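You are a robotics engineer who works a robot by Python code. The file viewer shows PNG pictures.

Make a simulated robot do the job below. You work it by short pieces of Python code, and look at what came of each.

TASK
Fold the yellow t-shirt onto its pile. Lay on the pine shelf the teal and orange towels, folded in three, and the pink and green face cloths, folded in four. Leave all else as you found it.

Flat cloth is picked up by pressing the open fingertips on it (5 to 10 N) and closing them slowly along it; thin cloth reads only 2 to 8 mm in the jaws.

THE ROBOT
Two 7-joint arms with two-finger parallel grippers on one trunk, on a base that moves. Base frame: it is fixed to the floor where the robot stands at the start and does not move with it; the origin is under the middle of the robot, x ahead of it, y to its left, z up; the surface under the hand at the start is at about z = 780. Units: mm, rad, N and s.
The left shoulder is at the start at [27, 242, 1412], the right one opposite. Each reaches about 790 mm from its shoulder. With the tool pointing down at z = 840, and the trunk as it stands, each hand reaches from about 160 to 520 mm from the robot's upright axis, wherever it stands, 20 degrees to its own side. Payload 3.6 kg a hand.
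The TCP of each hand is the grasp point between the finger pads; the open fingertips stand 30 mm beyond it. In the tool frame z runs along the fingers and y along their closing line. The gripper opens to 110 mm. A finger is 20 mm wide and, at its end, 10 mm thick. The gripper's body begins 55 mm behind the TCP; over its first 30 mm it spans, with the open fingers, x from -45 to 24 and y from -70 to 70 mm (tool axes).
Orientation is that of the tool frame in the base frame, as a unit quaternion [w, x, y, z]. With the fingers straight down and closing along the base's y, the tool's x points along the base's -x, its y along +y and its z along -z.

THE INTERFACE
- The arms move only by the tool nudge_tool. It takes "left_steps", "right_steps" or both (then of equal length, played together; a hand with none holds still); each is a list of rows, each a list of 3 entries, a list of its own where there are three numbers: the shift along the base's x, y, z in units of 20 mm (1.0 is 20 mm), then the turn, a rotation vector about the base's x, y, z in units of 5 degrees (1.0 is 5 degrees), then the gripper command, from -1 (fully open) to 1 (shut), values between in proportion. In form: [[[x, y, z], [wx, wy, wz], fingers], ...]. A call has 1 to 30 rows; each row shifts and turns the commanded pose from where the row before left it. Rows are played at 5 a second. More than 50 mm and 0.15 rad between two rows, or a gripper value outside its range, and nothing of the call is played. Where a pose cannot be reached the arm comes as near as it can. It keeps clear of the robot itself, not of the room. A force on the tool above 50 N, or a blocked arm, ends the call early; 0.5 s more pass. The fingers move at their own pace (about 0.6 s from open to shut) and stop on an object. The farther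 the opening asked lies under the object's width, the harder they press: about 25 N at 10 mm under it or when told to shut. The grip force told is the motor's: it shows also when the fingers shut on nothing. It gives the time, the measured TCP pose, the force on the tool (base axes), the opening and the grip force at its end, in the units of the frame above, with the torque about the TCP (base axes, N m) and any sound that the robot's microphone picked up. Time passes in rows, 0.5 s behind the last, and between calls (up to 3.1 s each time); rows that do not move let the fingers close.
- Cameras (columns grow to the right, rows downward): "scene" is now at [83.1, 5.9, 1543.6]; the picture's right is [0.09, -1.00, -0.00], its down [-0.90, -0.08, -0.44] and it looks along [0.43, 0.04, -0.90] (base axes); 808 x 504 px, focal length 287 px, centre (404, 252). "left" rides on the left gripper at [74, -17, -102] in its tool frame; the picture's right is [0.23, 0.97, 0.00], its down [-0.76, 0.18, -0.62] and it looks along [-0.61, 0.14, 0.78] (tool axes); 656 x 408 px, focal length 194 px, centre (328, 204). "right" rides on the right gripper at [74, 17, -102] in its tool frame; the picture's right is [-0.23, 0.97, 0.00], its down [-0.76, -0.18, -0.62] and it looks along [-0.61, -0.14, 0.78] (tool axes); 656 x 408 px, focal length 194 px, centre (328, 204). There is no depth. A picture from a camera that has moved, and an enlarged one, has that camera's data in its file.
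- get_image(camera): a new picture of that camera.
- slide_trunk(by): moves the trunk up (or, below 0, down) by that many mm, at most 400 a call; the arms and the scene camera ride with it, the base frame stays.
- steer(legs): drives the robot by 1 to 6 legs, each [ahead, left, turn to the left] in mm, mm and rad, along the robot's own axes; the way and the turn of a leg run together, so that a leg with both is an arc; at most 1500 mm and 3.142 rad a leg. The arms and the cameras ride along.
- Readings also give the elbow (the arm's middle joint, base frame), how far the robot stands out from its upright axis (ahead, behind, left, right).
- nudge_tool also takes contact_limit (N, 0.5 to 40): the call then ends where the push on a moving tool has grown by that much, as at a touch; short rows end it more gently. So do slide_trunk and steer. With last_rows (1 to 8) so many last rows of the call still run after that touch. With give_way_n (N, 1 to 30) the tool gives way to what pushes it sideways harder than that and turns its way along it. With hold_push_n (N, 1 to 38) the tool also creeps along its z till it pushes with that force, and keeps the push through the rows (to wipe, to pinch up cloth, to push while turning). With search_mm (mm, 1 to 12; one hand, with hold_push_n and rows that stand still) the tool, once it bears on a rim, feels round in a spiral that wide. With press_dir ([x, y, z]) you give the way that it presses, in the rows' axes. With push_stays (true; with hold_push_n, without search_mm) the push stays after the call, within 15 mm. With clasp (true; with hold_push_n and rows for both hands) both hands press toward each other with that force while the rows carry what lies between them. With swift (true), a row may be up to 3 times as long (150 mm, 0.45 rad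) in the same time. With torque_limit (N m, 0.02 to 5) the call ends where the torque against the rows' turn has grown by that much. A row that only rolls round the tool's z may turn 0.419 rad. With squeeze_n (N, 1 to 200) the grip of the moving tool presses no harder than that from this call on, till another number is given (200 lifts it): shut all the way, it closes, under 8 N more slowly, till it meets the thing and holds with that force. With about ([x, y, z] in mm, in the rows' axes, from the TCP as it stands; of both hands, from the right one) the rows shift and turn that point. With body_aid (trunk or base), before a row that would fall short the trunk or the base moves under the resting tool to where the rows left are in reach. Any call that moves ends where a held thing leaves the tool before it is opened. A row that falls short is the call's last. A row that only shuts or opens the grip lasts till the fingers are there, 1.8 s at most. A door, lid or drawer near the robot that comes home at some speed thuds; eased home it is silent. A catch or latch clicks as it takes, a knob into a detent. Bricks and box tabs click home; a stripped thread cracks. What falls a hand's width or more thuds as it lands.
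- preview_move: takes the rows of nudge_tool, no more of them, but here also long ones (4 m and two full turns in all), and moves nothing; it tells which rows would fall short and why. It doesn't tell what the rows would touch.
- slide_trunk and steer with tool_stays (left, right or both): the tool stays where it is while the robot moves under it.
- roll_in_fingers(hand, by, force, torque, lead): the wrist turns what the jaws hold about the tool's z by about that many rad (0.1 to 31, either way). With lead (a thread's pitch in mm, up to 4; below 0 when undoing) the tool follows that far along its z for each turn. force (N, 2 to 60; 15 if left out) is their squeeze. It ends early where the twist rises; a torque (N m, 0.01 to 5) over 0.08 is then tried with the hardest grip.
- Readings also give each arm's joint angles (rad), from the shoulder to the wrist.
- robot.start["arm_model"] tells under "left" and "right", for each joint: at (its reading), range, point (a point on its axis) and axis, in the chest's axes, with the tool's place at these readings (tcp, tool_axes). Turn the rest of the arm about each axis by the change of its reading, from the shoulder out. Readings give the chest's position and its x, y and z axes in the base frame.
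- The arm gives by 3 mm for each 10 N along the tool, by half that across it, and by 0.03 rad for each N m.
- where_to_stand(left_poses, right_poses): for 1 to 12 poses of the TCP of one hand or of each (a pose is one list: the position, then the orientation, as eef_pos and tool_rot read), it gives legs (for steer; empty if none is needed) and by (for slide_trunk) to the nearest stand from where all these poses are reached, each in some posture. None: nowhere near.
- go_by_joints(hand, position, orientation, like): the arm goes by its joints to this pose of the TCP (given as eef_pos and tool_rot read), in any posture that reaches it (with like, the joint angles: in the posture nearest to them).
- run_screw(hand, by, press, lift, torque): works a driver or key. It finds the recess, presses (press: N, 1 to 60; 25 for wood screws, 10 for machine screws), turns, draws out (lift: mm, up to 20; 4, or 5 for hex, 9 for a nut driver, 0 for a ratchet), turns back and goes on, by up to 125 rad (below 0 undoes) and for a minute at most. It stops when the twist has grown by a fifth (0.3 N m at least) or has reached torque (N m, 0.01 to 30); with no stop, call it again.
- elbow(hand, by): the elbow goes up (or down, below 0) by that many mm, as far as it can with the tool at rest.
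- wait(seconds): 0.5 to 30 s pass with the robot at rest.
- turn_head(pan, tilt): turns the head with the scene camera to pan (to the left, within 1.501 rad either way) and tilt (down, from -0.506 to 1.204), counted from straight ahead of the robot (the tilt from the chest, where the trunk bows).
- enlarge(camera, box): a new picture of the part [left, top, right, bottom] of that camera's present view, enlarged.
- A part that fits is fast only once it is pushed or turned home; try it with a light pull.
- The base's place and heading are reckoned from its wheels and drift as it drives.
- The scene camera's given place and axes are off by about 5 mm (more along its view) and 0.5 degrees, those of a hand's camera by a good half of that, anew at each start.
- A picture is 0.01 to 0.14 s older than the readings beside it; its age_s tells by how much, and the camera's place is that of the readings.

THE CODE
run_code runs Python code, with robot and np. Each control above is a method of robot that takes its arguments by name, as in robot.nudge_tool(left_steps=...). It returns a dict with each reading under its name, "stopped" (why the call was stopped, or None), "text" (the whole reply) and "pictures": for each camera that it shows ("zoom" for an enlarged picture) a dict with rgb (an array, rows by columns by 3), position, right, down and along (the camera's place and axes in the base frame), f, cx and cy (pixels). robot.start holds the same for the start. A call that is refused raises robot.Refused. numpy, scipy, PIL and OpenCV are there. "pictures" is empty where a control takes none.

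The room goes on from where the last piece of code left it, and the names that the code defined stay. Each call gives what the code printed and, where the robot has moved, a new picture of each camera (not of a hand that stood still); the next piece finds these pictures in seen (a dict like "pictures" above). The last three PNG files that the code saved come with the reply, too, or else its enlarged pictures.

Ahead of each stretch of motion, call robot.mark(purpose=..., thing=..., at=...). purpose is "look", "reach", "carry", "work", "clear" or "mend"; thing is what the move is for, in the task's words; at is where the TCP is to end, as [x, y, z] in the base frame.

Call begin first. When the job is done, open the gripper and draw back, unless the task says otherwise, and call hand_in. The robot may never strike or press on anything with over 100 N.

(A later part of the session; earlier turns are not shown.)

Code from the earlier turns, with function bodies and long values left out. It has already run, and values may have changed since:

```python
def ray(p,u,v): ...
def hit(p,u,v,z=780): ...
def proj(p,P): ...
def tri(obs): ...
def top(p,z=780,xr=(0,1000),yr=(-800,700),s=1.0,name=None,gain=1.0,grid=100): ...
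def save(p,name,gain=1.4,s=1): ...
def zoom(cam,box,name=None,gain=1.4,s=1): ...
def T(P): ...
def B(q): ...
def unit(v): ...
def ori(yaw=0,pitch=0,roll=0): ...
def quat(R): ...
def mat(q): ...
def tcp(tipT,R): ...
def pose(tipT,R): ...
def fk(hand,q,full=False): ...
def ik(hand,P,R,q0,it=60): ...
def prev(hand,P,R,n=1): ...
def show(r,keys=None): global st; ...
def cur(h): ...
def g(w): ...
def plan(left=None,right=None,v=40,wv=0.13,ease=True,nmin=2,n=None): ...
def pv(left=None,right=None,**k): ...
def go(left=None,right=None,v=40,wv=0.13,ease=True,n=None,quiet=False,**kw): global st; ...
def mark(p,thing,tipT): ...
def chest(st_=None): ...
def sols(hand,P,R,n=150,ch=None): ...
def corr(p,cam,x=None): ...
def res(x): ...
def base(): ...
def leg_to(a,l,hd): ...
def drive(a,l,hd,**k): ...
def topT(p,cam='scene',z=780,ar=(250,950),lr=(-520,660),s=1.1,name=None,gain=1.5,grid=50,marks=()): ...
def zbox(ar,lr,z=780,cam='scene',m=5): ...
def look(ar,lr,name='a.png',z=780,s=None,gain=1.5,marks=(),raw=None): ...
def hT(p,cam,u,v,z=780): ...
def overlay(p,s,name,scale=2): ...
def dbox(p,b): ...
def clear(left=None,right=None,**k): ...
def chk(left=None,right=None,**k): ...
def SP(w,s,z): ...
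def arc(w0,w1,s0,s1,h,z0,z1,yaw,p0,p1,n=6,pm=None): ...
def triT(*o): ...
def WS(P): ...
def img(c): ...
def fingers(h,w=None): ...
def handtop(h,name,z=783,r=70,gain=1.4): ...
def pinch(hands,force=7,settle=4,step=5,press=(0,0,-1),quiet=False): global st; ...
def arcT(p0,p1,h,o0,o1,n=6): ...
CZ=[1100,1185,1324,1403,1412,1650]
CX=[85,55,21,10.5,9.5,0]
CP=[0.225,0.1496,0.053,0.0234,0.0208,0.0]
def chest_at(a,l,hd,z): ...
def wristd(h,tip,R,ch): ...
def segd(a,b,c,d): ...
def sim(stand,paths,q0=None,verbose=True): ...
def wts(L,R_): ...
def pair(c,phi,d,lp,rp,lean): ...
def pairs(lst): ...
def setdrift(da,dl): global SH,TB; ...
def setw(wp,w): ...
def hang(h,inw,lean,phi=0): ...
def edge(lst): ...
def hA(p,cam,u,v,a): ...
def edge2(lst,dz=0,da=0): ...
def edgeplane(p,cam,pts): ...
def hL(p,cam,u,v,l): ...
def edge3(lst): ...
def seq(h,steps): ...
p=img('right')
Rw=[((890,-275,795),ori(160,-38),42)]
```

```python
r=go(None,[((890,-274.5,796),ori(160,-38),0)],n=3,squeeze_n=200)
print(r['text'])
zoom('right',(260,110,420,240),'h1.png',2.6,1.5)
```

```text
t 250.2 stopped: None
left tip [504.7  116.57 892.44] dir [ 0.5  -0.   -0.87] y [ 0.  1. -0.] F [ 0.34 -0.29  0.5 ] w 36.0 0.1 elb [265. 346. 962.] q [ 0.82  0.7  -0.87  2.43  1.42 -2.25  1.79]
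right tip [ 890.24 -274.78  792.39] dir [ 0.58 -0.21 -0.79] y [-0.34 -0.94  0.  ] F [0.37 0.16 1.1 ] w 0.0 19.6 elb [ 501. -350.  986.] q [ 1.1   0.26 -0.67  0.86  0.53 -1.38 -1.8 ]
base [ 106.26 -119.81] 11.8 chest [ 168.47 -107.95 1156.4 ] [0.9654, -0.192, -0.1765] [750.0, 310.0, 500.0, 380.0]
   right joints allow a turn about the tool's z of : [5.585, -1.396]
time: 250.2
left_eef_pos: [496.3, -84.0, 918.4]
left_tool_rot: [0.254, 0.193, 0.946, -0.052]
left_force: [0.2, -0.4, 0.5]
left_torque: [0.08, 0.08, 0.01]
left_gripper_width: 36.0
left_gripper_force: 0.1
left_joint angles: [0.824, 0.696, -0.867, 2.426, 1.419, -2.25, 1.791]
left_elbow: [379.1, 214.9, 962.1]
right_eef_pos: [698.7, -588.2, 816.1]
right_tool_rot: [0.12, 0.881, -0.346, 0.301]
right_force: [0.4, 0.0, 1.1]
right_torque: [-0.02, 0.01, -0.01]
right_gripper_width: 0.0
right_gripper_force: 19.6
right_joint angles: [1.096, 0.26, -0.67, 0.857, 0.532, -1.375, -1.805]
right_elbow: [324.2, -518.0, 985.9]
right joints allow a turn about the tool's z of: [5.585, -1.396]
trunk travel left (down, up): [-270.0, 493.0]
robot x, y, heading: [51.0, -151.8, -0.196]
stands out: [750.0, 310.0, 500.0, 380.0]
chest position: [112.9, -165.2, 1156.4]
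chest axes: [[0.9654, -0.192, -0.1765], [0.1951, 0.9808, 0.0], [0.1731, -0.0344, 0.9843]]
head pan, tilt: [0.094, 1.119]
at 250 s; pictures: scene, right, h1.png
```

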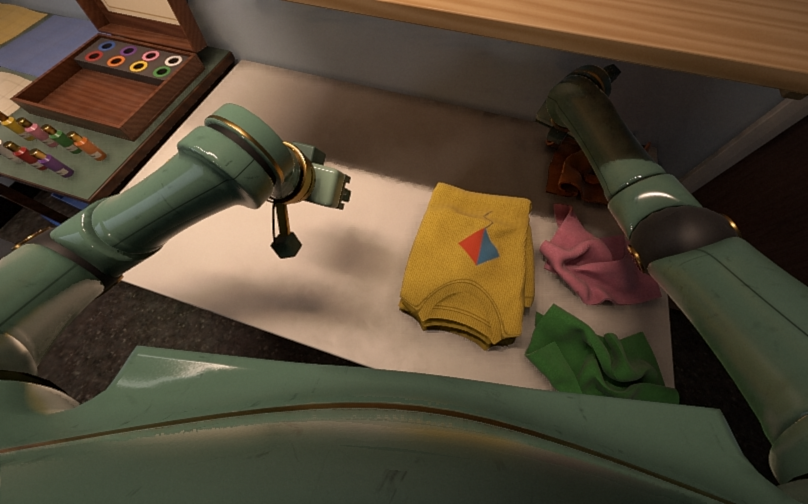

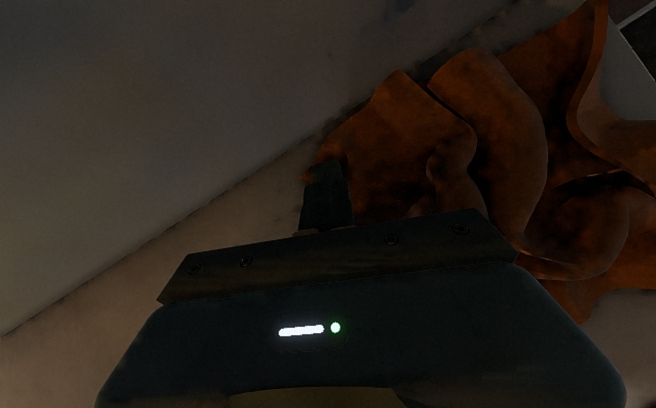

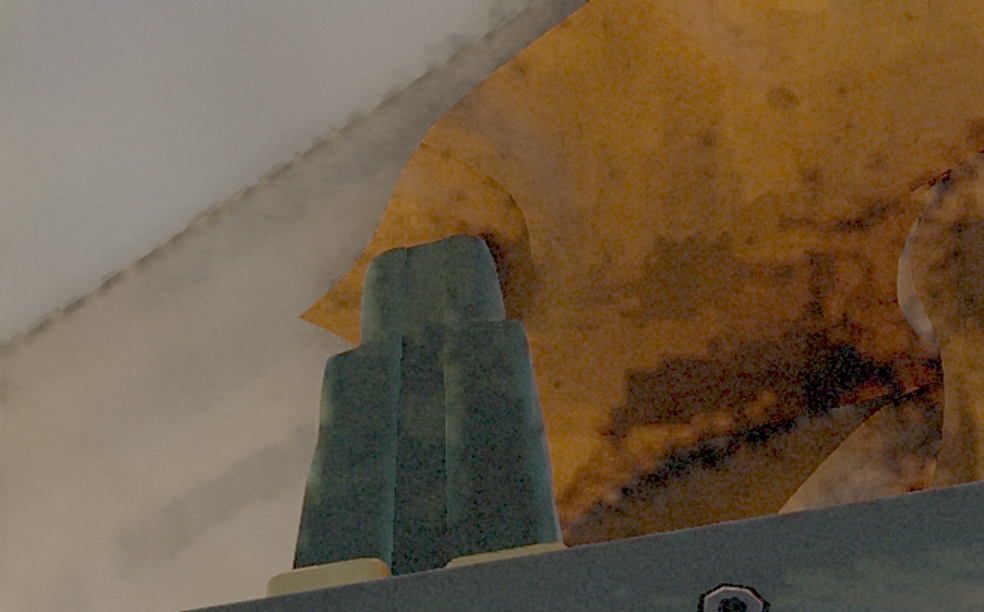

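```python
r=go(None,[((886,-278,810),ori(160,-38),0)],n=3)
zoom('right',(260,110,420,240),'h1.png',2.6,1.5)
handtop('right','h2.png',786,gain=2.4)
```

```text
t 251.2 stopped: stopped in row 3 (right hand): the held thing left the tool; the commanded pose is now the measured one
left tip [504.7  116.57 892.34] dir [ 0.5  -0.   -0.87] y [ 0.  1. -0.] F [ 0.26 -0.11  0.7 ] w 36.0 0.1 elb [265. 346. 962.] q [ 0.82  0.7  -0.87  2.43  1.42 -2.25  1.79]
right tip [ 885.91 -278.29  807.04] dir [ 0.58 -0.21 -0.79] y [-0.34 -0.94 -0.  ] F [ 0.01  0.22 -0.1 ] w 0.0 19.6 elb [ 498. -360.  982.] q [ 1.07  0.29 -0.64  0.95  0.56 -1.45 -1.79]
base [ 106.17 -119.84] 11.7 chest [ 168.53 -107.82 1156.5 ] [0.9654, -0.192, -0.1765] [740.0, 310.0, 500.0, 390.0]
   right joints allow a turn about the tool's z of : [5.76, -1.396]
   stopped in row 3 (right hand) : the held thing left the tool; the commanded pose is now the measured one
at 251 s; pictures: scene, right, h1.png, h2.png
```

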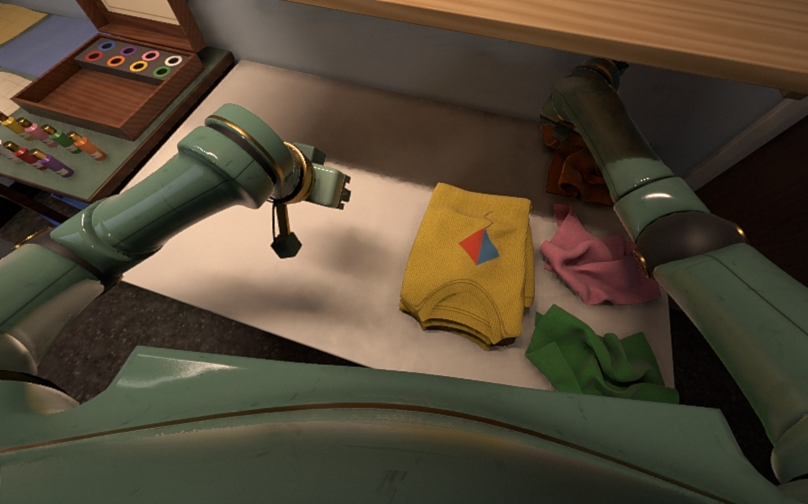

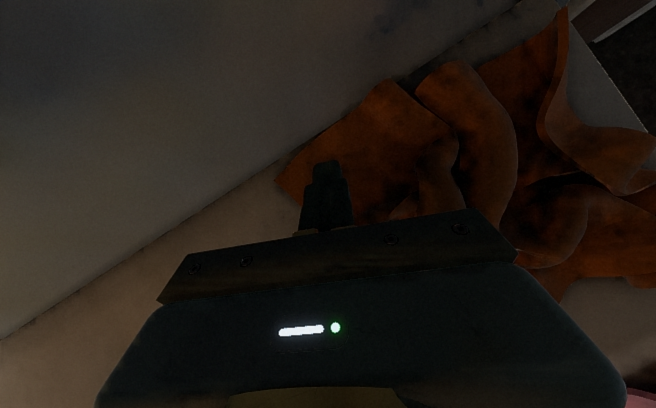

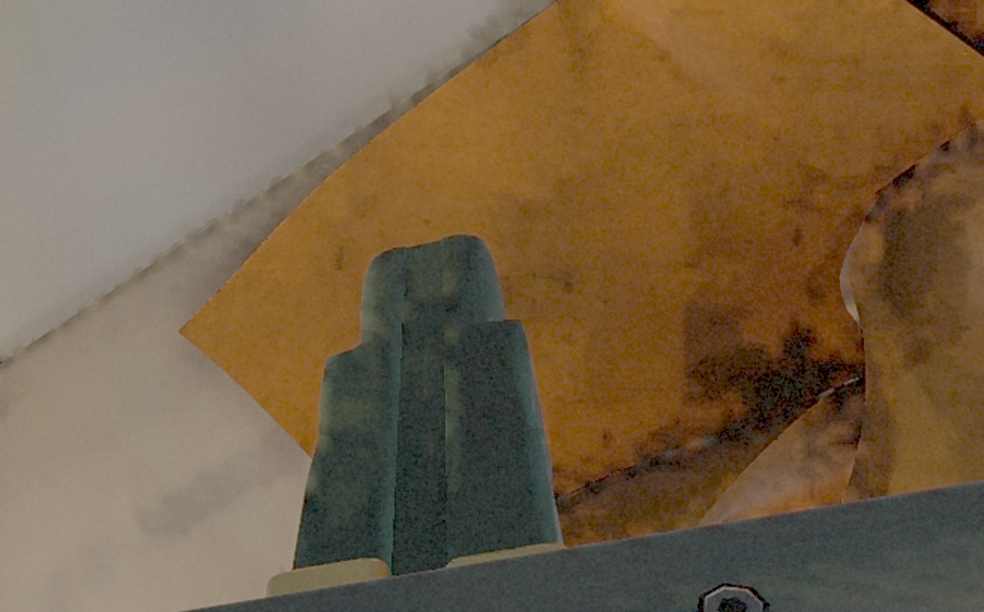

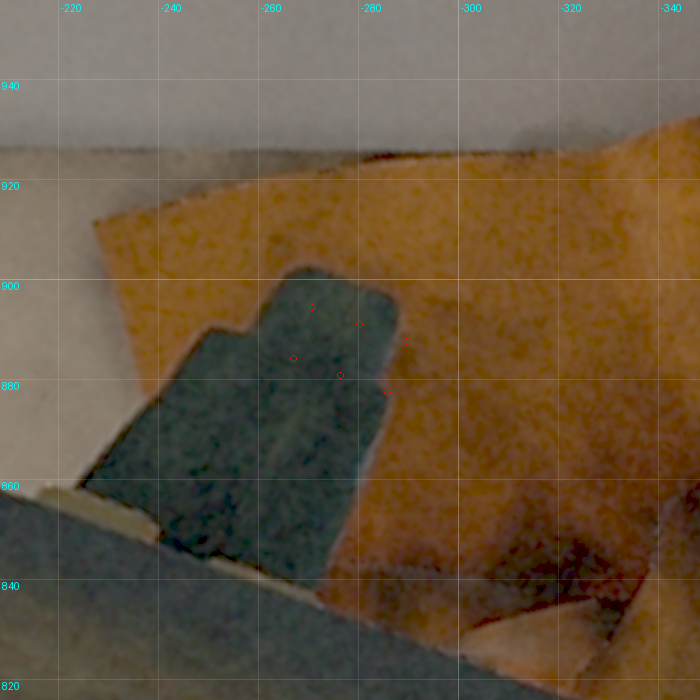

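```python
for yw,pt in [(180,-38),(180,-33),(180,-30),(175,-28)]:
    print(yw,pt); chk(None,[((899,-272,795),ori(yw,pt),62)],v=8)
```

```text
180 -38
right {'body_tb': 54, 'ikerr': 0} q [ 1.07  0.37 -0.69  0.93  0.73 -1.18 -2.26]
4 rows; every row is in reach
180 -33
right {'ikerr': 0} q [ 1.13  0.33 -0.66  0.82  0.8  -1.25 -2.32]
5 rows; every row is in reach
180 -30
right {'wrist_sh': 59, 'arm_sh': 53, 'ikerr': 0} q [ 1.18  0.3  -0.64  0.73  0.83 -1.28 -2.37]
5 rows; every row is in reach
175 -28
right {'wrist_sh': 56, 'arm_sh': 42, 'ikerr': 0} q [ 1.22  0.25 -0.63  0.63  0.8  -1.3  -2.29]
4 rows; every row is in reach
at 251 s; pictures: scene
```

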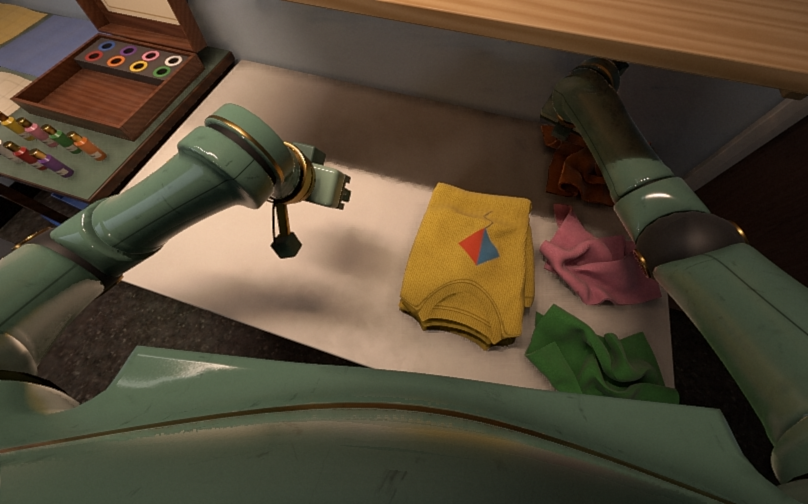

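```python
mark('mend','orange towel',(895,-273,790))
Rw=[((892,-274,806),ori(172,-34),60),((895,-273,794),ori(180,-32),60)]
if chk(None,Rw,v=8):
    r=go(None,Rw,v=8)
    handtop('right','h1.png',786,gain=2.4)
    r=pinch(['right'],force=9,step=6,settle=5)
    handtop('right','h2.png',786,gain=2.4)
    zoom('right',(260,110,420,240),'h3.png',2.6,1.5)
```

```text
right {'wrist_sh': 58, 'ikerr': 0} q [ 1.13  0.33 -0.65  0.83  0.81 -1.27 -2.32]
5 rows; every row is in reach
t 252.5 stopped: None
left tip [504.7  116.57 892.34] dir [ 0.5  -0.   -0.87] y [ 0.  1. -0.] F [ 0.43 -0.25  0.7 ] w 36.0 0.1 elb [265. 346. 962.] q [ 0.82  0.7  -0.87  2.43  1.42 -2.25  1.79]
right tip [ 895.3  -272.73  794.43] dir [ 0.53 -0.   -0.85] y [-0. -1.  0.] F [0.  0.  0.3] w 59.5 0.1 elb [ 507. -370.  998.] q [ 1.13  0.33 -0.65  0.83  0.81 -1.28 -2.32]
base [ 106.17 -119.84] 11.8 chest [ 168.47 -107.95 1156.5 ] [0.9654, -0.192, -0.1764] [760.0, 310.0, 500.0, 400.0]
   right joints allow a turn about the tool's z of : [6.283, -0.698]
t 262.3 stopped: None
left tip [503.54 116.73 892.74] dir [ 0.5  -0.   -0.87] y [ 0.  1. -0.] F [ 0.25 -0.33  0.6 ] w 36.0 0.0 elb [265. 346. 962.] q [ 0.82  0.7  -0.87  2.43  1.42 -2.25  1.79]
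right tip [ 895.27 -272.61  790.05] dir [ 0.53  0.   -0.84] y [-0. -1. -0.] F [-0.46 -0.96  9.8 ] w 7.3 4.2 elb [ 506. -370.  996.] q [ 1.12  0.33 -0.66  0.81  0.8  -1.25 -2.32]
base [ 106.26 -119.81] 11.8 chest [ 167.41 -107.75 1156.6 ] [0.9656, -0.1921, -0.1754] [750.0, 310.0, 500.0, 400.0]
   left_mean force : [0.17, -0.4, 0.63]
   right_mean force : [-0.42, -0.56, 8.62]
   right joints allow a turn about the tool's z of : [6.109, -0.698]
at 262 s; pictures: scene, right, h1.png, h2.png, h3.png
```

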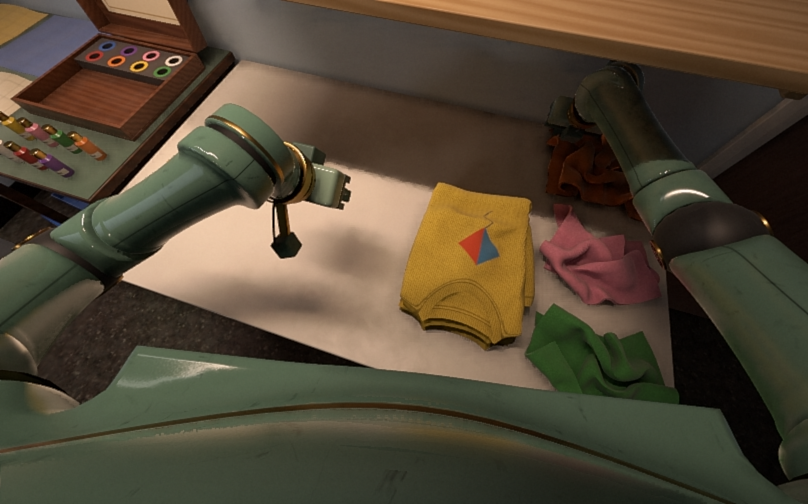

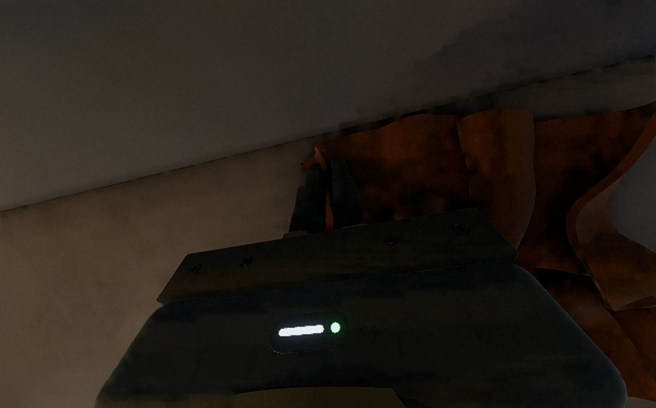

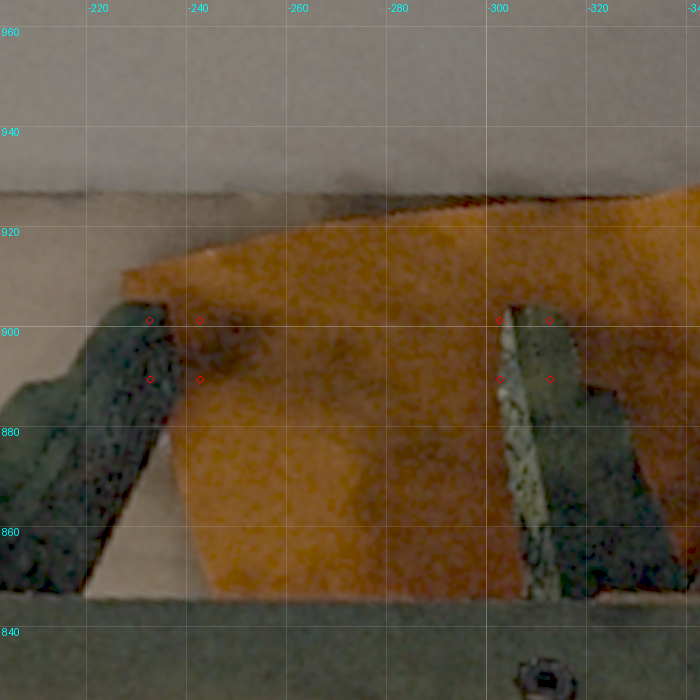

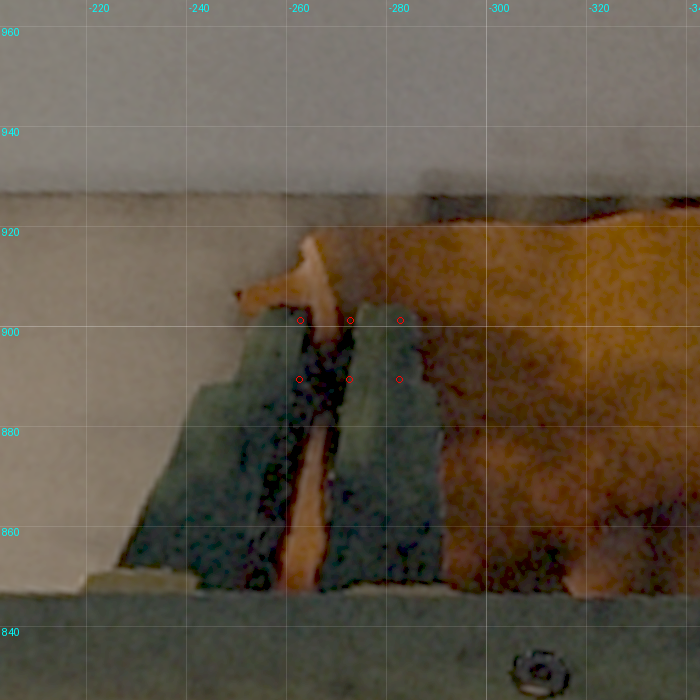

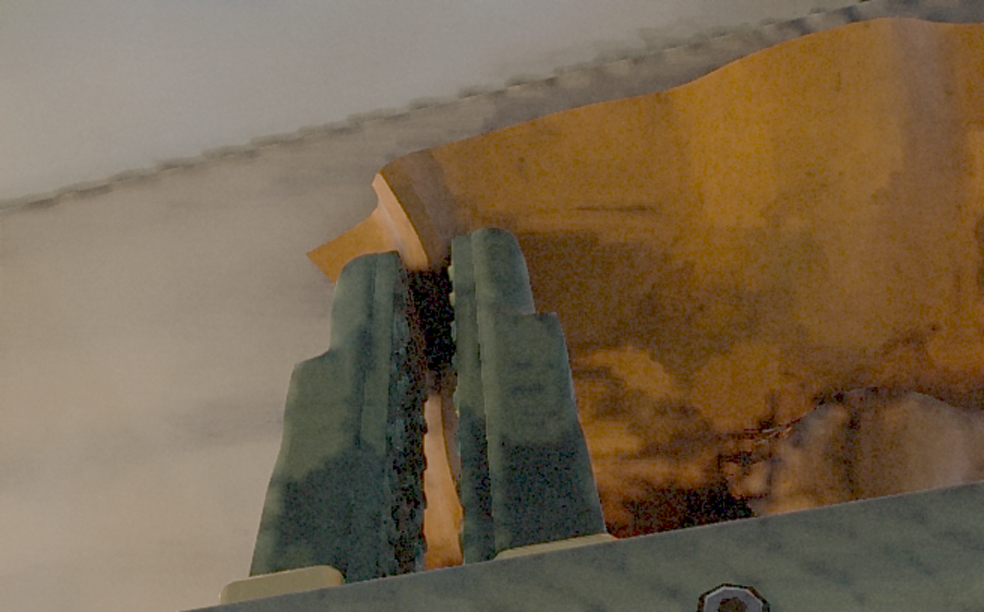

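```python
mark('work','orange towel',(880,-255,822))
t,R=cur('right')
r=robot.nudge_tool(right_steps=[[[0,0,0],[0,0,0],1]]*2);st=r;print(r['right_gripper_width'],r['right_gripper_force'],r['right_force'])
if r['right_gripper_width']>1.5:
    Rw=[((893,-271,802),ori(180,-33),0),((882,-256,822),ori(178,-36),0)]
    if chk(None,Rw,v=8): r=go(None,Rw,v=8)
zoom('right',(240,100,440,250),'h3.png',2.6,1.3)
```

```text
7.3 5.1 [-0.7, -0.7, 9.8]
right {'wrist_sh': 45, 'arm_sh': 53, 'ikerr': 0} q [ 1.06  0.36 -0.65  1.06  0.76 -1.39 -2.13]
7 rows; every row is in reach
t 264.5 stopped: None
left tip [504.43 116.68 892.54] dir [ 0.5  -0.   -0.87] y [ 0.  1. -0.] F [ 0.25 -0.33  0.6 ] w 36.0 0.1 elb [265. 346. 962.] q [ 0.82  0.7  -0.87  2.43  1.42 -2.25  1.79]
right tip [ 881.54 -256.16  816.66] dir [ 0.58 -0.02 -0.81] y [-0.03 -1.    0.  ] F [-0.28 -0.12  0.  ] w 4.2 25.1 elb [ 496. -382.  982.] q [ 1.06  0.36 -0.65  1.06  0.76 -1.39 -2.13]
base [ 106.17 -119.84] 11.8 chest [ 168.51 -108.05 1156.5 ] [0.9654, -0.192, -0.1764] [740.0, 310.0, 500.0, 410.0]
   right joints allow a turn about the tool's z of : [6.109, -1.047]
at 265 s; pictures: scene, right, h3.png
```

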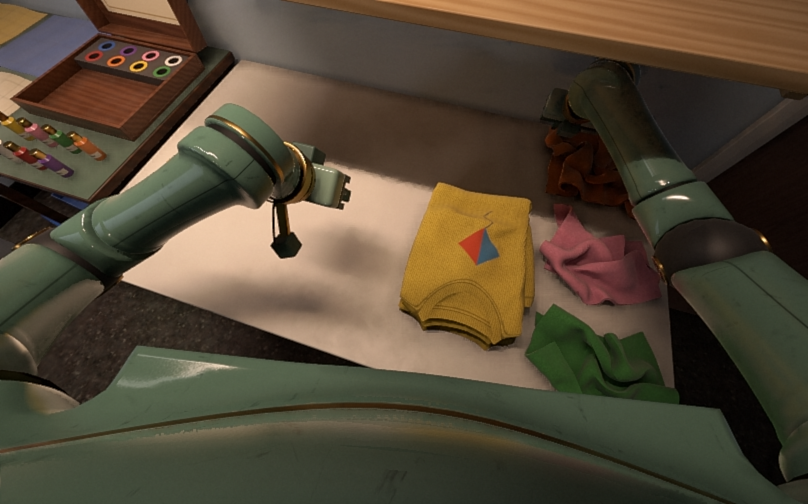

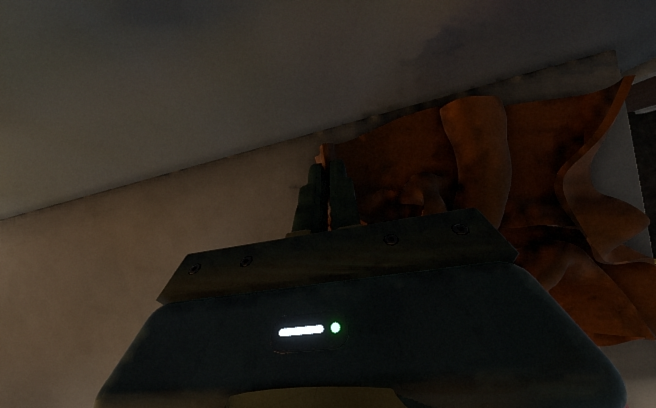

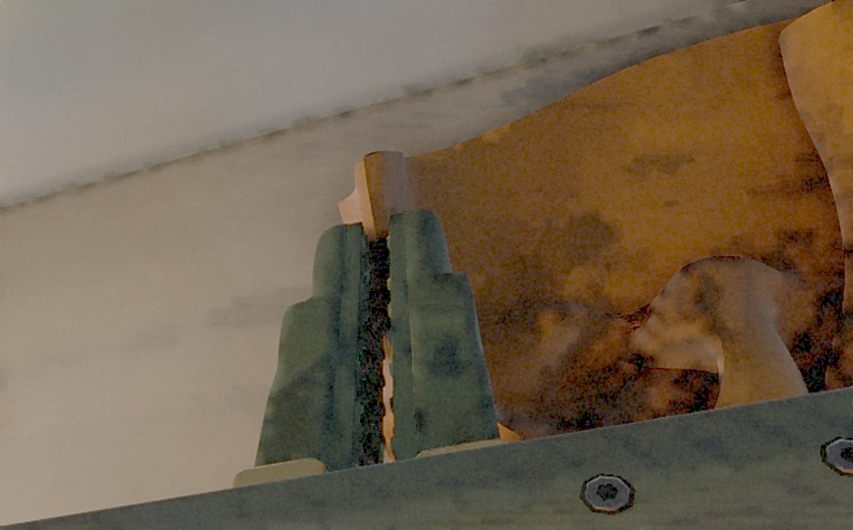

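```python
mark('work','orange towel',(842,369,828))
Rw=[((875,-225,826),ori(176,-38),0),((862,-170,828),ori(170,-38),0)]
Lw=[((495,80,897),ori(0,30),36),((485,45,900),ori(0,30),36)]
if chk(Lw,Rw,v=18):
    r=go(Lw,Rw,v=18)
```

```text
left {'ikerr': 0} q [ 0.98  0.5  -1.11  2.45  1.58 -2.55  2.25]
right {'wrist_sh': 44, 'arm_sh': 52, 'ikerr': 0} q [ 1.08  0.16 -0.69  1.04  0.57 -1.55 -1.79]
7 rows; every row is in reach
t 266.4 stopped: None
left tip [484.91  44.83 899.96] dir [ 0.5  -0.   -0.86] y [0. 1. 0.] F [ 0.21 -0.24  0.5 ] w 36.0 0.0 elb [328. 307. 975.] q [ 1.03  0.52 -1.16  2.45  1.57 -2.49  2.25]
right tip [ 862.51 -170.28  828.51] dir [ 0.61 -0.11 -0.79] y [-0.17 -0.98  0.  ] F [-0.05 -0.13  0.1 ] w 4.2 24.9 elb [ 496. -318.  979.] q [ 1.08  0.16 -0.69  1.04  0.57 -1.55 -1.79]
base [ 106.17 -119.84] 11.7 chest [ 168.68 -108.19 1156.3 ] [0.9654, -0.192, -0.1767] [740.0, 310.0, 440.0, 350.0]
   left joints allow a turn about the tool's z of : [5.236, -0.698]
   right joints allow a turn about the tool's z of : [5.411, -1.396]
at 267 s; pictures: scene, right, left
```

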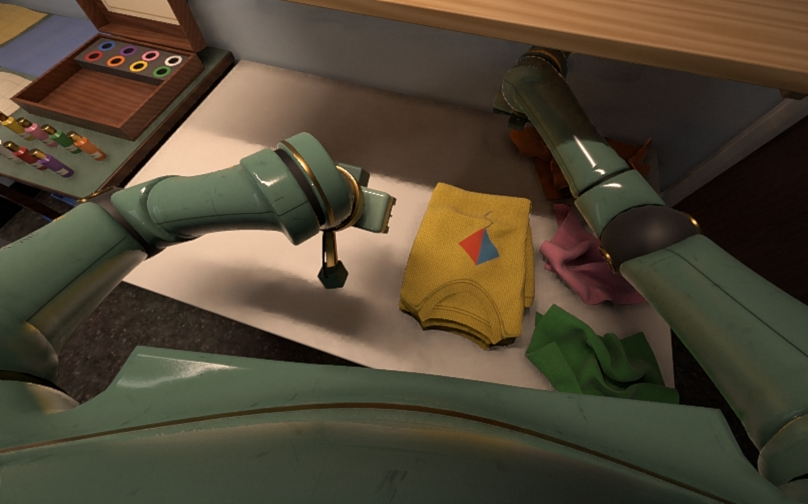

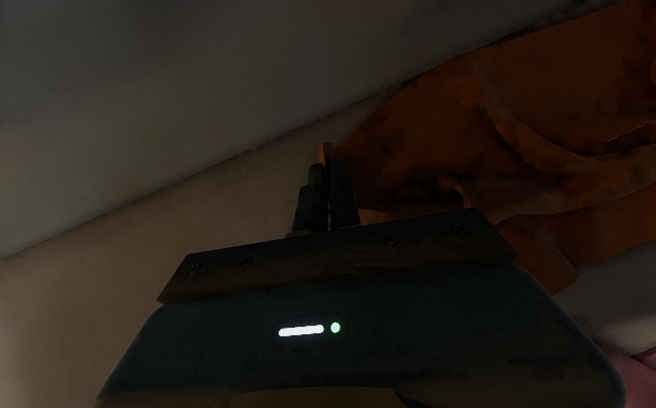

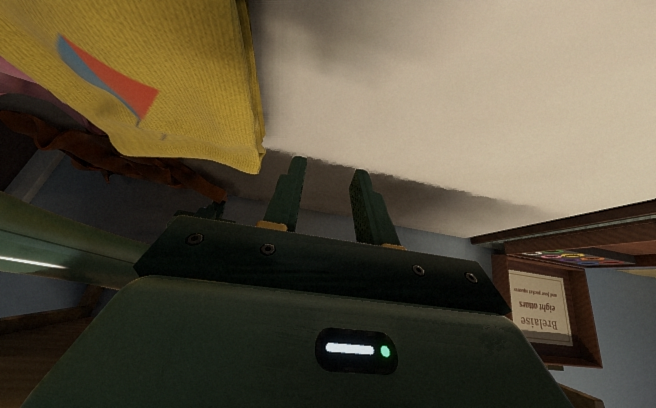

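```python
r=drive(95,245,25)
look((400,950),(-300,620),'s1.png',785,gain=1.9)
```

```text
t 269.2 stopped: None
left tip [425.01 490.41 899.75] dir [ 0.49  0.12 -0.86] y [-0.23  0.97  0.  ] F [ 0.58 -0.08  0.5 ] w 36.0 0.0 elb [212. 708. 974.] q [ 1.03  0.52 -1.16  2.45  1.56 -2.49  2.24]
right tip [841.77 368.19 828.02] dir [ 0.62  0.03 -0.79] y [ 0.05 -1.    0.  ] F [-0.09 -0.04 -0.1 ] w 4.2 24.6 elb [520. 140. 979.] q [ 1.08  0.15 -0.69  1.04  0.56 -1.55 -1.78]
base [ 95.99 240.42] 25.3 chest [ 152.7   268.83 1156.4 ] [0.9836, 0.0361, -0.1768] [740.0, 330.0, 440.0, 350.0]
at 269 s; pictures: scene, right, left, s1.png
```

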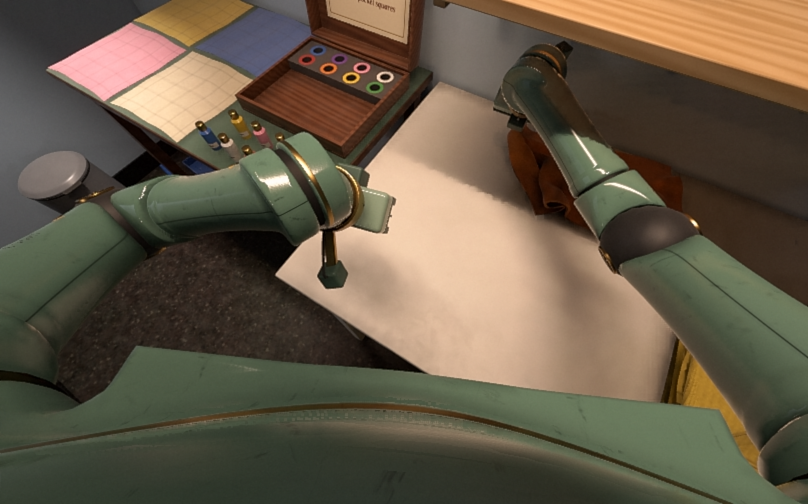

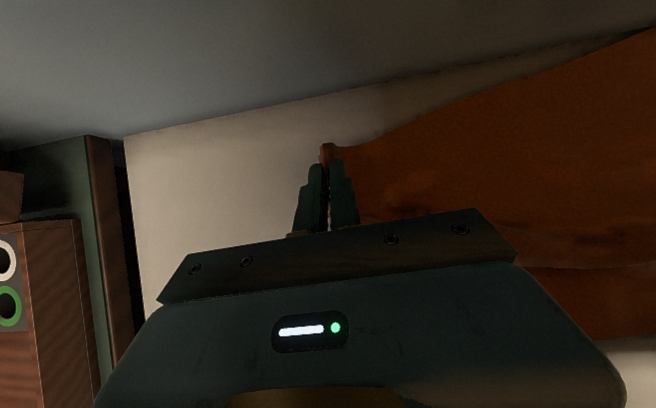

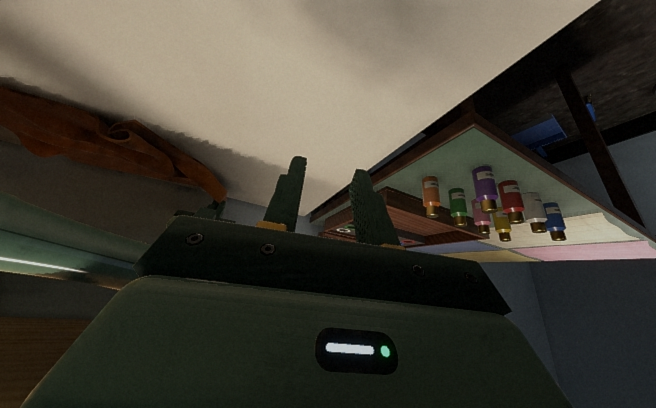

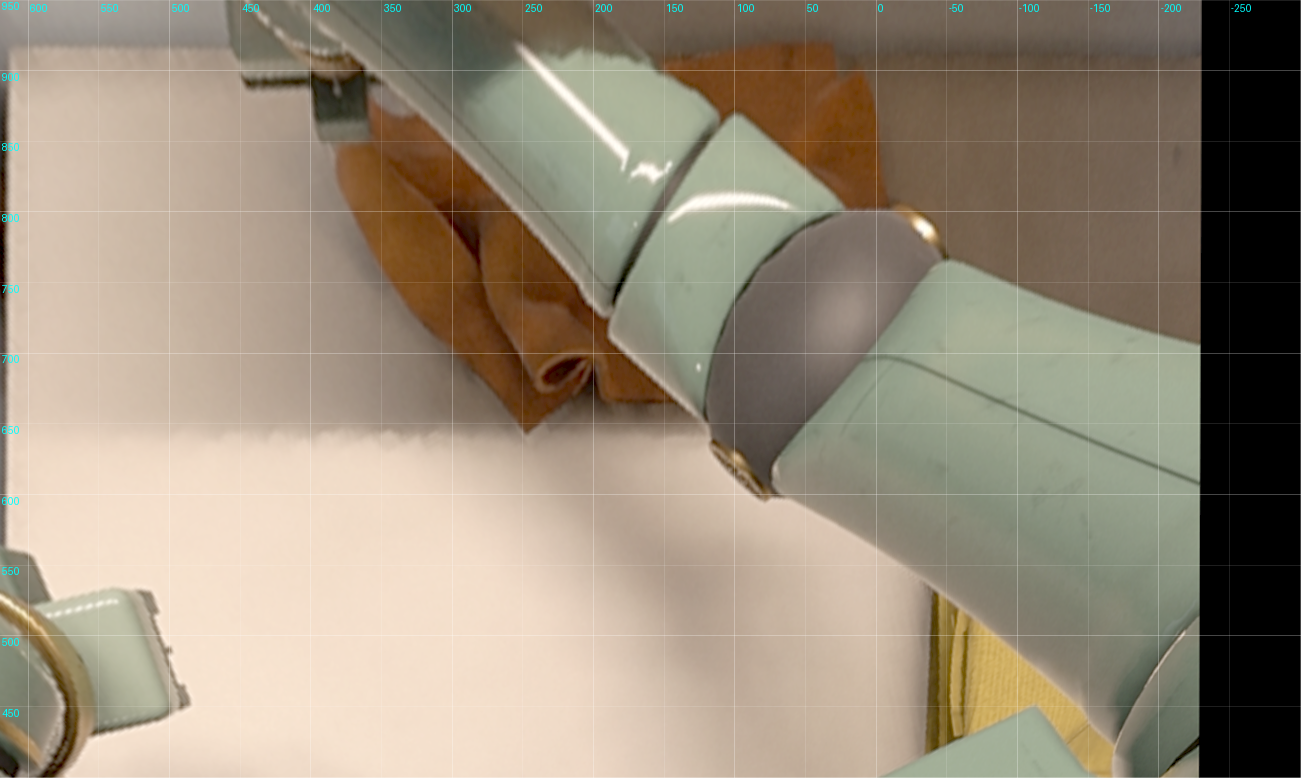

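```python
zoom('scene',(490,110,610,240),'s1.png',2.0,1.3)
zoom('left',(0,60,260,240),'s2.png',2.6,1.3)
```

```text
at 269 s; pictures: s1.png, s2.png
```

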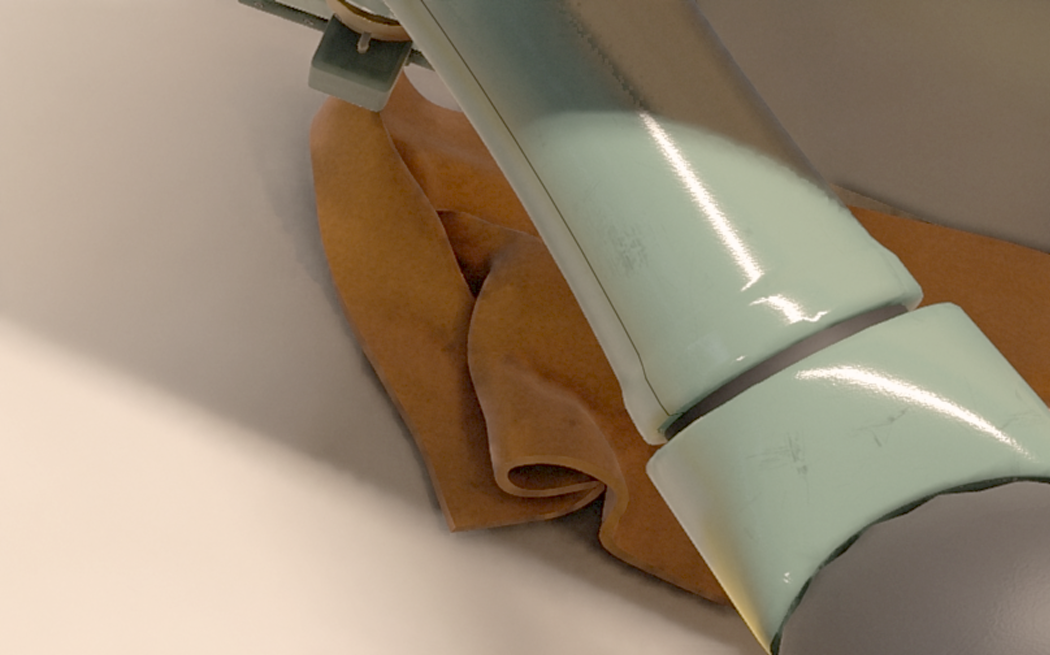

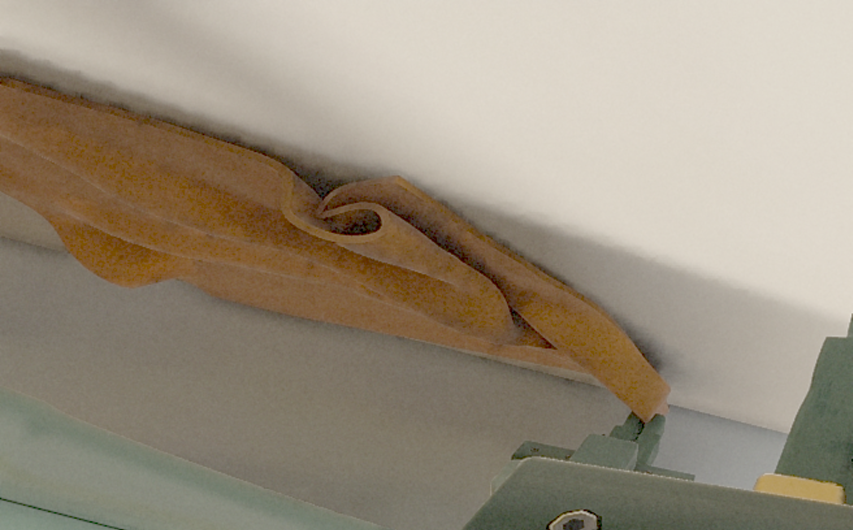

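```python
print(CZ,CX,CP)
Rw=[((740,365,850),ori(175,-36),0),((620,345,880),ori(155,-25),0),((520,310,930),hang('right',-5,15,35),0)]
Lw=[((425,500,905),ori(13,30),36),((420,520,915),ori(13,30),36),((410,540,930),ori(5,30),36)]
chk(Lw,Rw,v=35)
seq('right',[(w[0],w[1],1156) for w in Rw]+[((520,310,1110),Rw[-1][1],1336),((520,310,1290),Rw[-1][1],1516),((500,260,1450),hang('right',10,45,25),1516)])
seq('left',[(w[0],w[1],1156) for w in Lw]+[((410,540,1110),Lw[-1][1],1336),((410,540,1290),Lw[-1][1],1516)])
```

```text
[1100, 1185, 1324, 1403, 1412, 1650] [85, 55, 21, 10.5, 9.5, 0] [0.225, 0.1496, 0.053, 0.0234, 0.0208, 0.0]
left {'ikerr': -4} q [ 0.97  0.72 -0.9   2.51  1.63 -2.3   1.84]
right {'wrist_sh': 0, 'arm_sh': 8, 'body_sh': 42, 'cam_sh': 38, 'elb_tb': 48, 'ikerr': -122} q [ 0.46 -0.4  -0.13  2.33  0.29 -2.86 -0.94]
13 rows; left hand would fall short: row 12 (row 12: joint 4 at its end (1 is at the shoulder); short by 6.0 mm and 0.017 rad; the last pose is in reach with the trunk moved by 50.0 mm; with body_aid the robot looks for a place from which the rows are in reach)
right [740 365 850] 1156 elb [471. 145. 924.] err 0 [ 0.85  0.07 -0.56  1.5   0.59 -2.13 -1.43] shelf 17 table 86
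right [620 345 880] 1156 elb [354. 238. 908.] err 0 [ 0.62 -0.4  -0.25  1.78  0.48 -2.79 -1.09] shelf -4 table 66
right [520 310 930] 1156 elb [317. 217. 886.] err 122 [ 0.45 -0.4  -0.14  2.34  0.28 -2.86 -0.94] shelf 8 table 48
right [ 520  310 1110] 1336 elb [ 309.  209. 1083.] err 121 [ 0.45 -0.4  -0.02  2.18  0.39 -2.86 -0.85] shelf 50 table 73
right [ 520  310 1290] 1516 elb [ 305.  207. 1269.] err 117 [ 0.45 -0.4   0.01  2.12  0.43 -2.86 -0.81] shelf 150 table 269
right [ 500  260 1450] 1516 elb [ 420.  252. 1413.] err 213 [ 1.12 -0.4   0.3   2.51  0.03 -2.86 -1.34] shelf 244 table 434
left [425 500 905] 1156 elb [207. 715. 978.] err 0 [ 1.03  0.55 -1.13  2.46  1.58 -2.47  2.21] shelf 220 table 163
left [420 520 915] 1156 elb [193. 730. 986.] err 0 [ 1.03  0.62 -1.07  2.49  1.62 -2.44  2.15] shelf 221 table 172
left [410 540 930] 1156 elb [160. 747. 990.] err 6 [ 0.97  0.72 -0.9   2.51  1.64 -2.3   1.84] shelf 227 table 189
left [ 410  540 1110] 1336 elb [ 127.  724. 1172.] err 0 [ 0.85  0.69 -0.86  2.37  1.57 -2.19  1.65] shelf 238 table 228
left [ 410  540 1290] 1516 elb [ 119.  716. 1353.] err 0 [ 0.82  0.68 -0.86  2.32  1.55 -2.16  1.6 ] shelf 296 table 391
at 269 s; pictures: scene
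```

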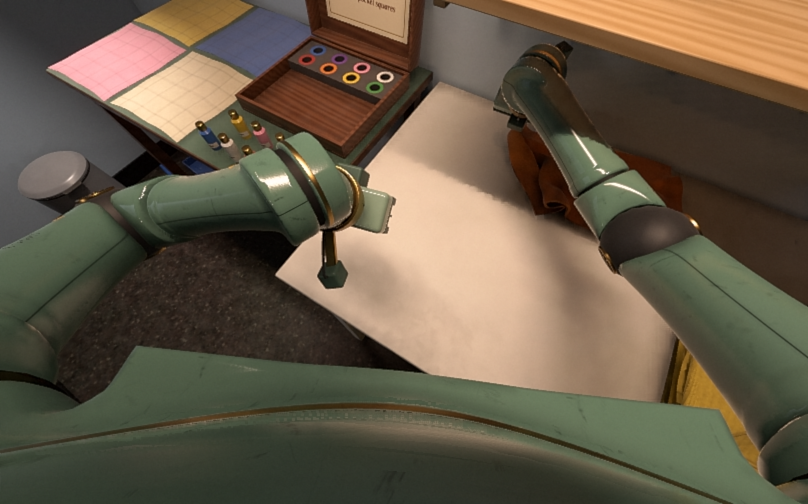

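```python
mark('carry','orange towel',(545,300,880))
Rw=[((770,365,830),ori(176,-38),0),((670,350,835),ori(165,-36),0)]
if chk(None,Rw,v=35): r=go(None,Rw,v=35)
```

```text
right {'wrist_sh': 38, 'arm_sh': 46, 'elb_tb': 52, 'ikerr': 0} q [ 0.66 -0.06 -0.53  1.67  0.48 -2.37 -1.2 ]
7 rows; every row is in reach
t 271.0 stopped: None
left tip [425.04 490.09 899.85] dir [ 0.49  0.12 -0.86] y [-0.23  0.97  0.  ] F [ 0.52 -0.21  0.4 ] w 36.0 0.0 elb [212. 708. 975.] q [ 1.03  0.52 -1.16  2.45  1.56 -2.49  2.24]
right tip [670.5  348.33 835.54] dir [ 0.57 -0.15 -0.81] y [-0.25 -0.97 -0.  ] F [0.18 0.08 0.3 ] w 4.2 24.4 elb [407. 159. 889.] q [ 0.65 -0.06 -0.52  1.68  0.46 -2.36 -1.23]
base [ 95.99 240.42] 25.3 chest [ 152.63  268.48 1156.4 ] [0.9836, 0.0359, -0.1765] [580.0, 330.0, 440.0, 300.0]
   right joints allow a turn about the tool's z of : [0.873, -2.443]
at 271 s; pictures: scene, right
```

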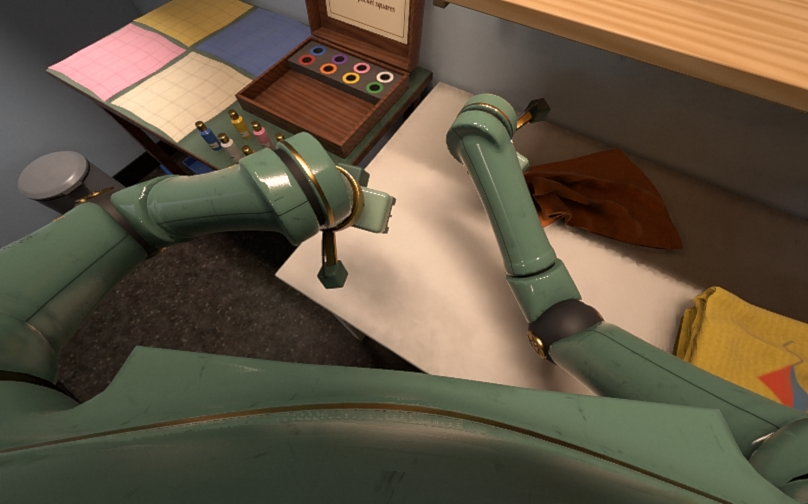

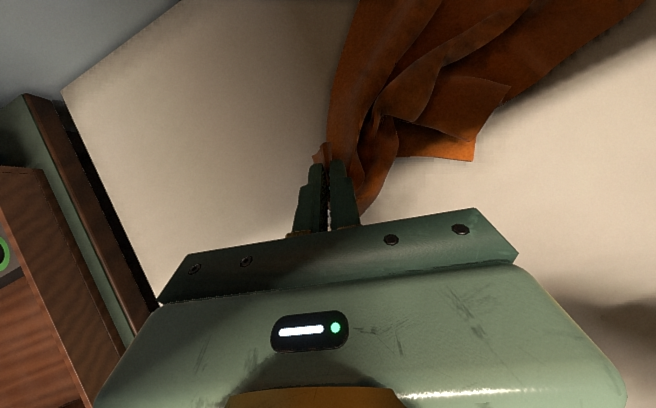

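```python
t,R=cur('right')
S=[(t,R,1230),(t,R,1300),((590,300,860),ori(150,-28),1300),((530,240,950),hang('right',-12,20,35),1300),((510,190,1080),hang('right',0,35,28),1300),((505,160,1230),hang('right',8,50,25),1300),((505,160,1445),hang('right',8,50,25),1515)]
seq('right',S)
```

```text
right [670.5  348.33 835.54] 1230 elb [410. 129. 967.] err 0 [ 0.63  0.04 -0.66  1.44  0.41 -2.04 -1.2 ] shelf 45 table 59
right [670.5  348.33 835.54] 1300 elb [ 409.  128. 1048.] err 0 [ 0.65  0.05 -0.79  1.14  0.34 -1.72 -1.19] shelf 45 table 139
right [590 300 860] 1300 elb [ 340.  115. 1011.] err 0 [ 0.38 -0.03 -0.53  1.54  0.42 -2.2  -0.96] shelf 43 table 173
right [530 240 950] 1300 elb [238. 108. 993.] err 0 [ 0.06 -0.18 -0.23  2.24  0.5  -2.41 -0.79] shelf 49 table 154
right [ 510  190 1080] 1300 elb [ 251.  177. 1016.] err 57 [ 0.2  -0.4   0.16  2.51  0.94 -2.86 -0.86] shelf 105 table 158
right [ 505  160 1230] 1300 elb [ 460.  252. 1377.] err 140 [ 1.87 -0.4   1.25  2.51 -0.05 -2.86 -2.23] shelf 102 table 196
right [ 505  160 1445] 1515 elb [ 445.  245. 1571.] err 146 [ 1.74 -0.4   1.23  2.51  0.05 -2.86 -2.11] shelf 246 table 560
at 271 s; pictures: none, as the robot has not moved
```

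```python
r=robot.slide_trunk(by=140,tool_stays='right');show(r)
for S in ([((600,290,850),ori(150,-28),1296),((548,215,885),hang('right',-12,20,35),1296),((548,215,1185),hang('right',-12,20,35),1596)],
          [((600,270,850),ori(150,-28),1296),((548,130,900),hang('right',-12,20,25),1296),((548,130,1200),hang('right',-12,20,25),1596)]):
    seq('right',S)
```

```text
t 273.8 stopped: None
left tip [ 425.42  490.47 1039.65] dir [ 0.49  0.12 -0.86] y [-0.23  0.97  0.  ] F [ 0.49 -0.12  0.5 ] w 36.0 0.2 elb [ 199.  727. 1199.] q [ 1.27  0.61 -1.45  2.33  1.43 -2.02  2.09]
right tip [670.33 349.5  834.81] dir [ 0.57 -0.15 -0.81] y [-0.26 -0.97 -0.  ] F [-0.09 -0.04  0.  ] w 4.2 24.5 elb [ 408.  130. 1047.] q [ 0.66  0.04 -0.8   1.13  0.35 -1.73 -1.19]
base [ 95.99 240.42] 25.3 chest [ 117.19  251.91 1295.5 ] [0.997, 0.0364, -0.0683] [580.0, 330.0, 460.0, 310.0]
right [600 290 850] 1296 elb [ 348.  105. 1007.] err 0 [ 0.39  0.01 -0.53  1.53  0.44 -2.17 -0.97] shelf 43 table 169
right [548 215 885] 1296 elb [257.  35. 982.] err 0 [ 0.01  0.06 -0.24  2.12  0.54 -2.12 -0.78] shelf 46 table 144
right [ 548  215 1185] 1596 elb [ 256.   34. 1285.] err 0 [ 0.02  0.06 -0.24  2.03  0.55 -2.1  -0.78] shelf 77 table 182
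right [600 270 850] 1296 elb [ 345.   88. 1002.] err 0 [ 0.36  0.05 -0.51  1.59  0.46 -2.18 -0.99] shelf 43 table 164
right [548 130 900] 1296 elb [233.   9. 983.] err 0 [-0.09  0.09 -0.03  2.26  0.62 -2.19 -0.75] shelf 45 table 145
right [ 548  130 1200] 1596 elb [ 232.    9. 1284.] err 0 [-0.08  0.08 -0.03  2.18  0.62 -2.19 -0.76] shelf 77 table 185
at 274 s; pictures: scene, left
```

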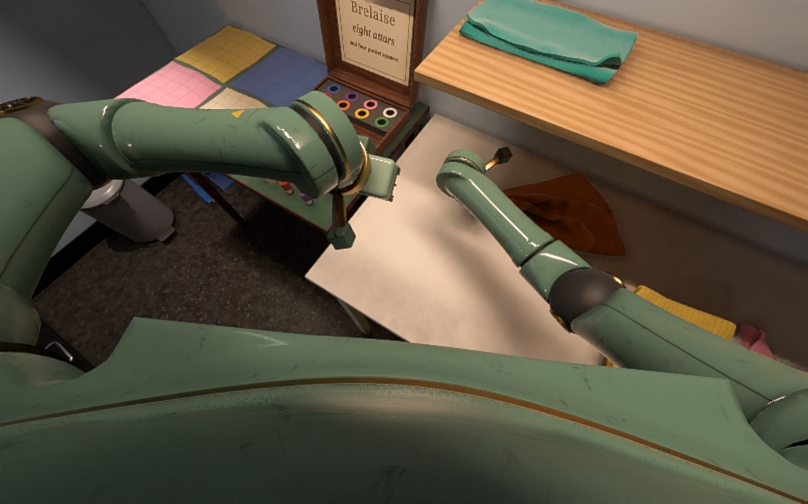

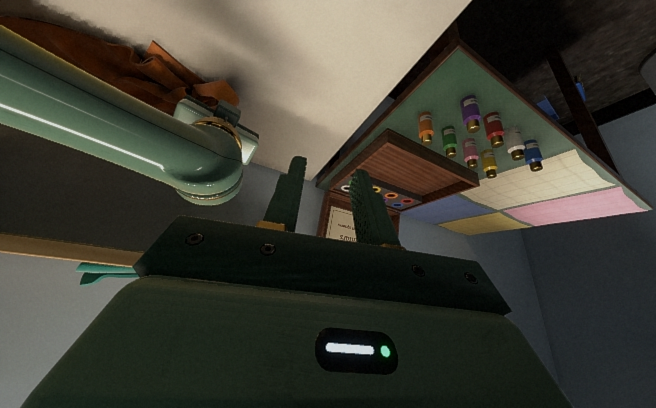

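```python
mark('carry','orange towel',(545,240,1340))
Rw=[((600,300,848),ori(150,-28),0),((545,240,900),hang('right',-12,20,35),0)]
Lw=[((420,505,1030),ori(13,30),40),((410,520,1020),ori(0,30),45)]
if chk(None,Rw,v=35):
    r=go(None,Rw,v=35,quiet=True)
    if not r['stopped']:
        r=robot.slide_trunk(by=300);show(r)
        seq('right',[((545,240,1350),hang('right',-5,25,30),1596)])
```

```text
right {'wrist_sh': 46, 'arm_sh': 54, 'body_sh': 57, 'ikerr': 0} q [ 0.07 -0.01 -0.28  2.09  0.52 -2.2  -0.75]
9 rows; every row is in reach
t 280.2 stopped: None
left tip [ 425.36  490.12 1338.95] dir [ 0.49  0.12 -0.86] y [-0.23  0.97  0.  ] F [ 0.43 -0.25  0.7 ] w 36.0 0.1 elb [ 181.  720. 1520.] q [ 1.28  0.61 -1.51  2.24  1.39 -1.87  2.  ]
right tip [ 544.57  239.53 1199.93] dir [ 0.39  0.02 -0.92] y [-0.77 -0.54 -0.34] F [-0.03  0.32 -0.3 ] w 4.2 25.1 elb [ 255.   63. 1288.] q [ 0.07 -0.01 -0.27  2.01  0.52 -2.17 -0.76]
base [ 95.99 240.42] 25.3 chest [  95.21  241.5  1597.3 ] [0.9993, 0.0365, -0.0012] [430.0, 330.0, 460.0, 300.0]
right [ 545  240 1350] 1596 elb [ 267.  189. 1330.] err 7 [ 0.3  -0.4  -0.01  2.3   0.76 -2.86 -0.68] shelf 263 table 451
at 281 s; pictures: scene, right, left
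```

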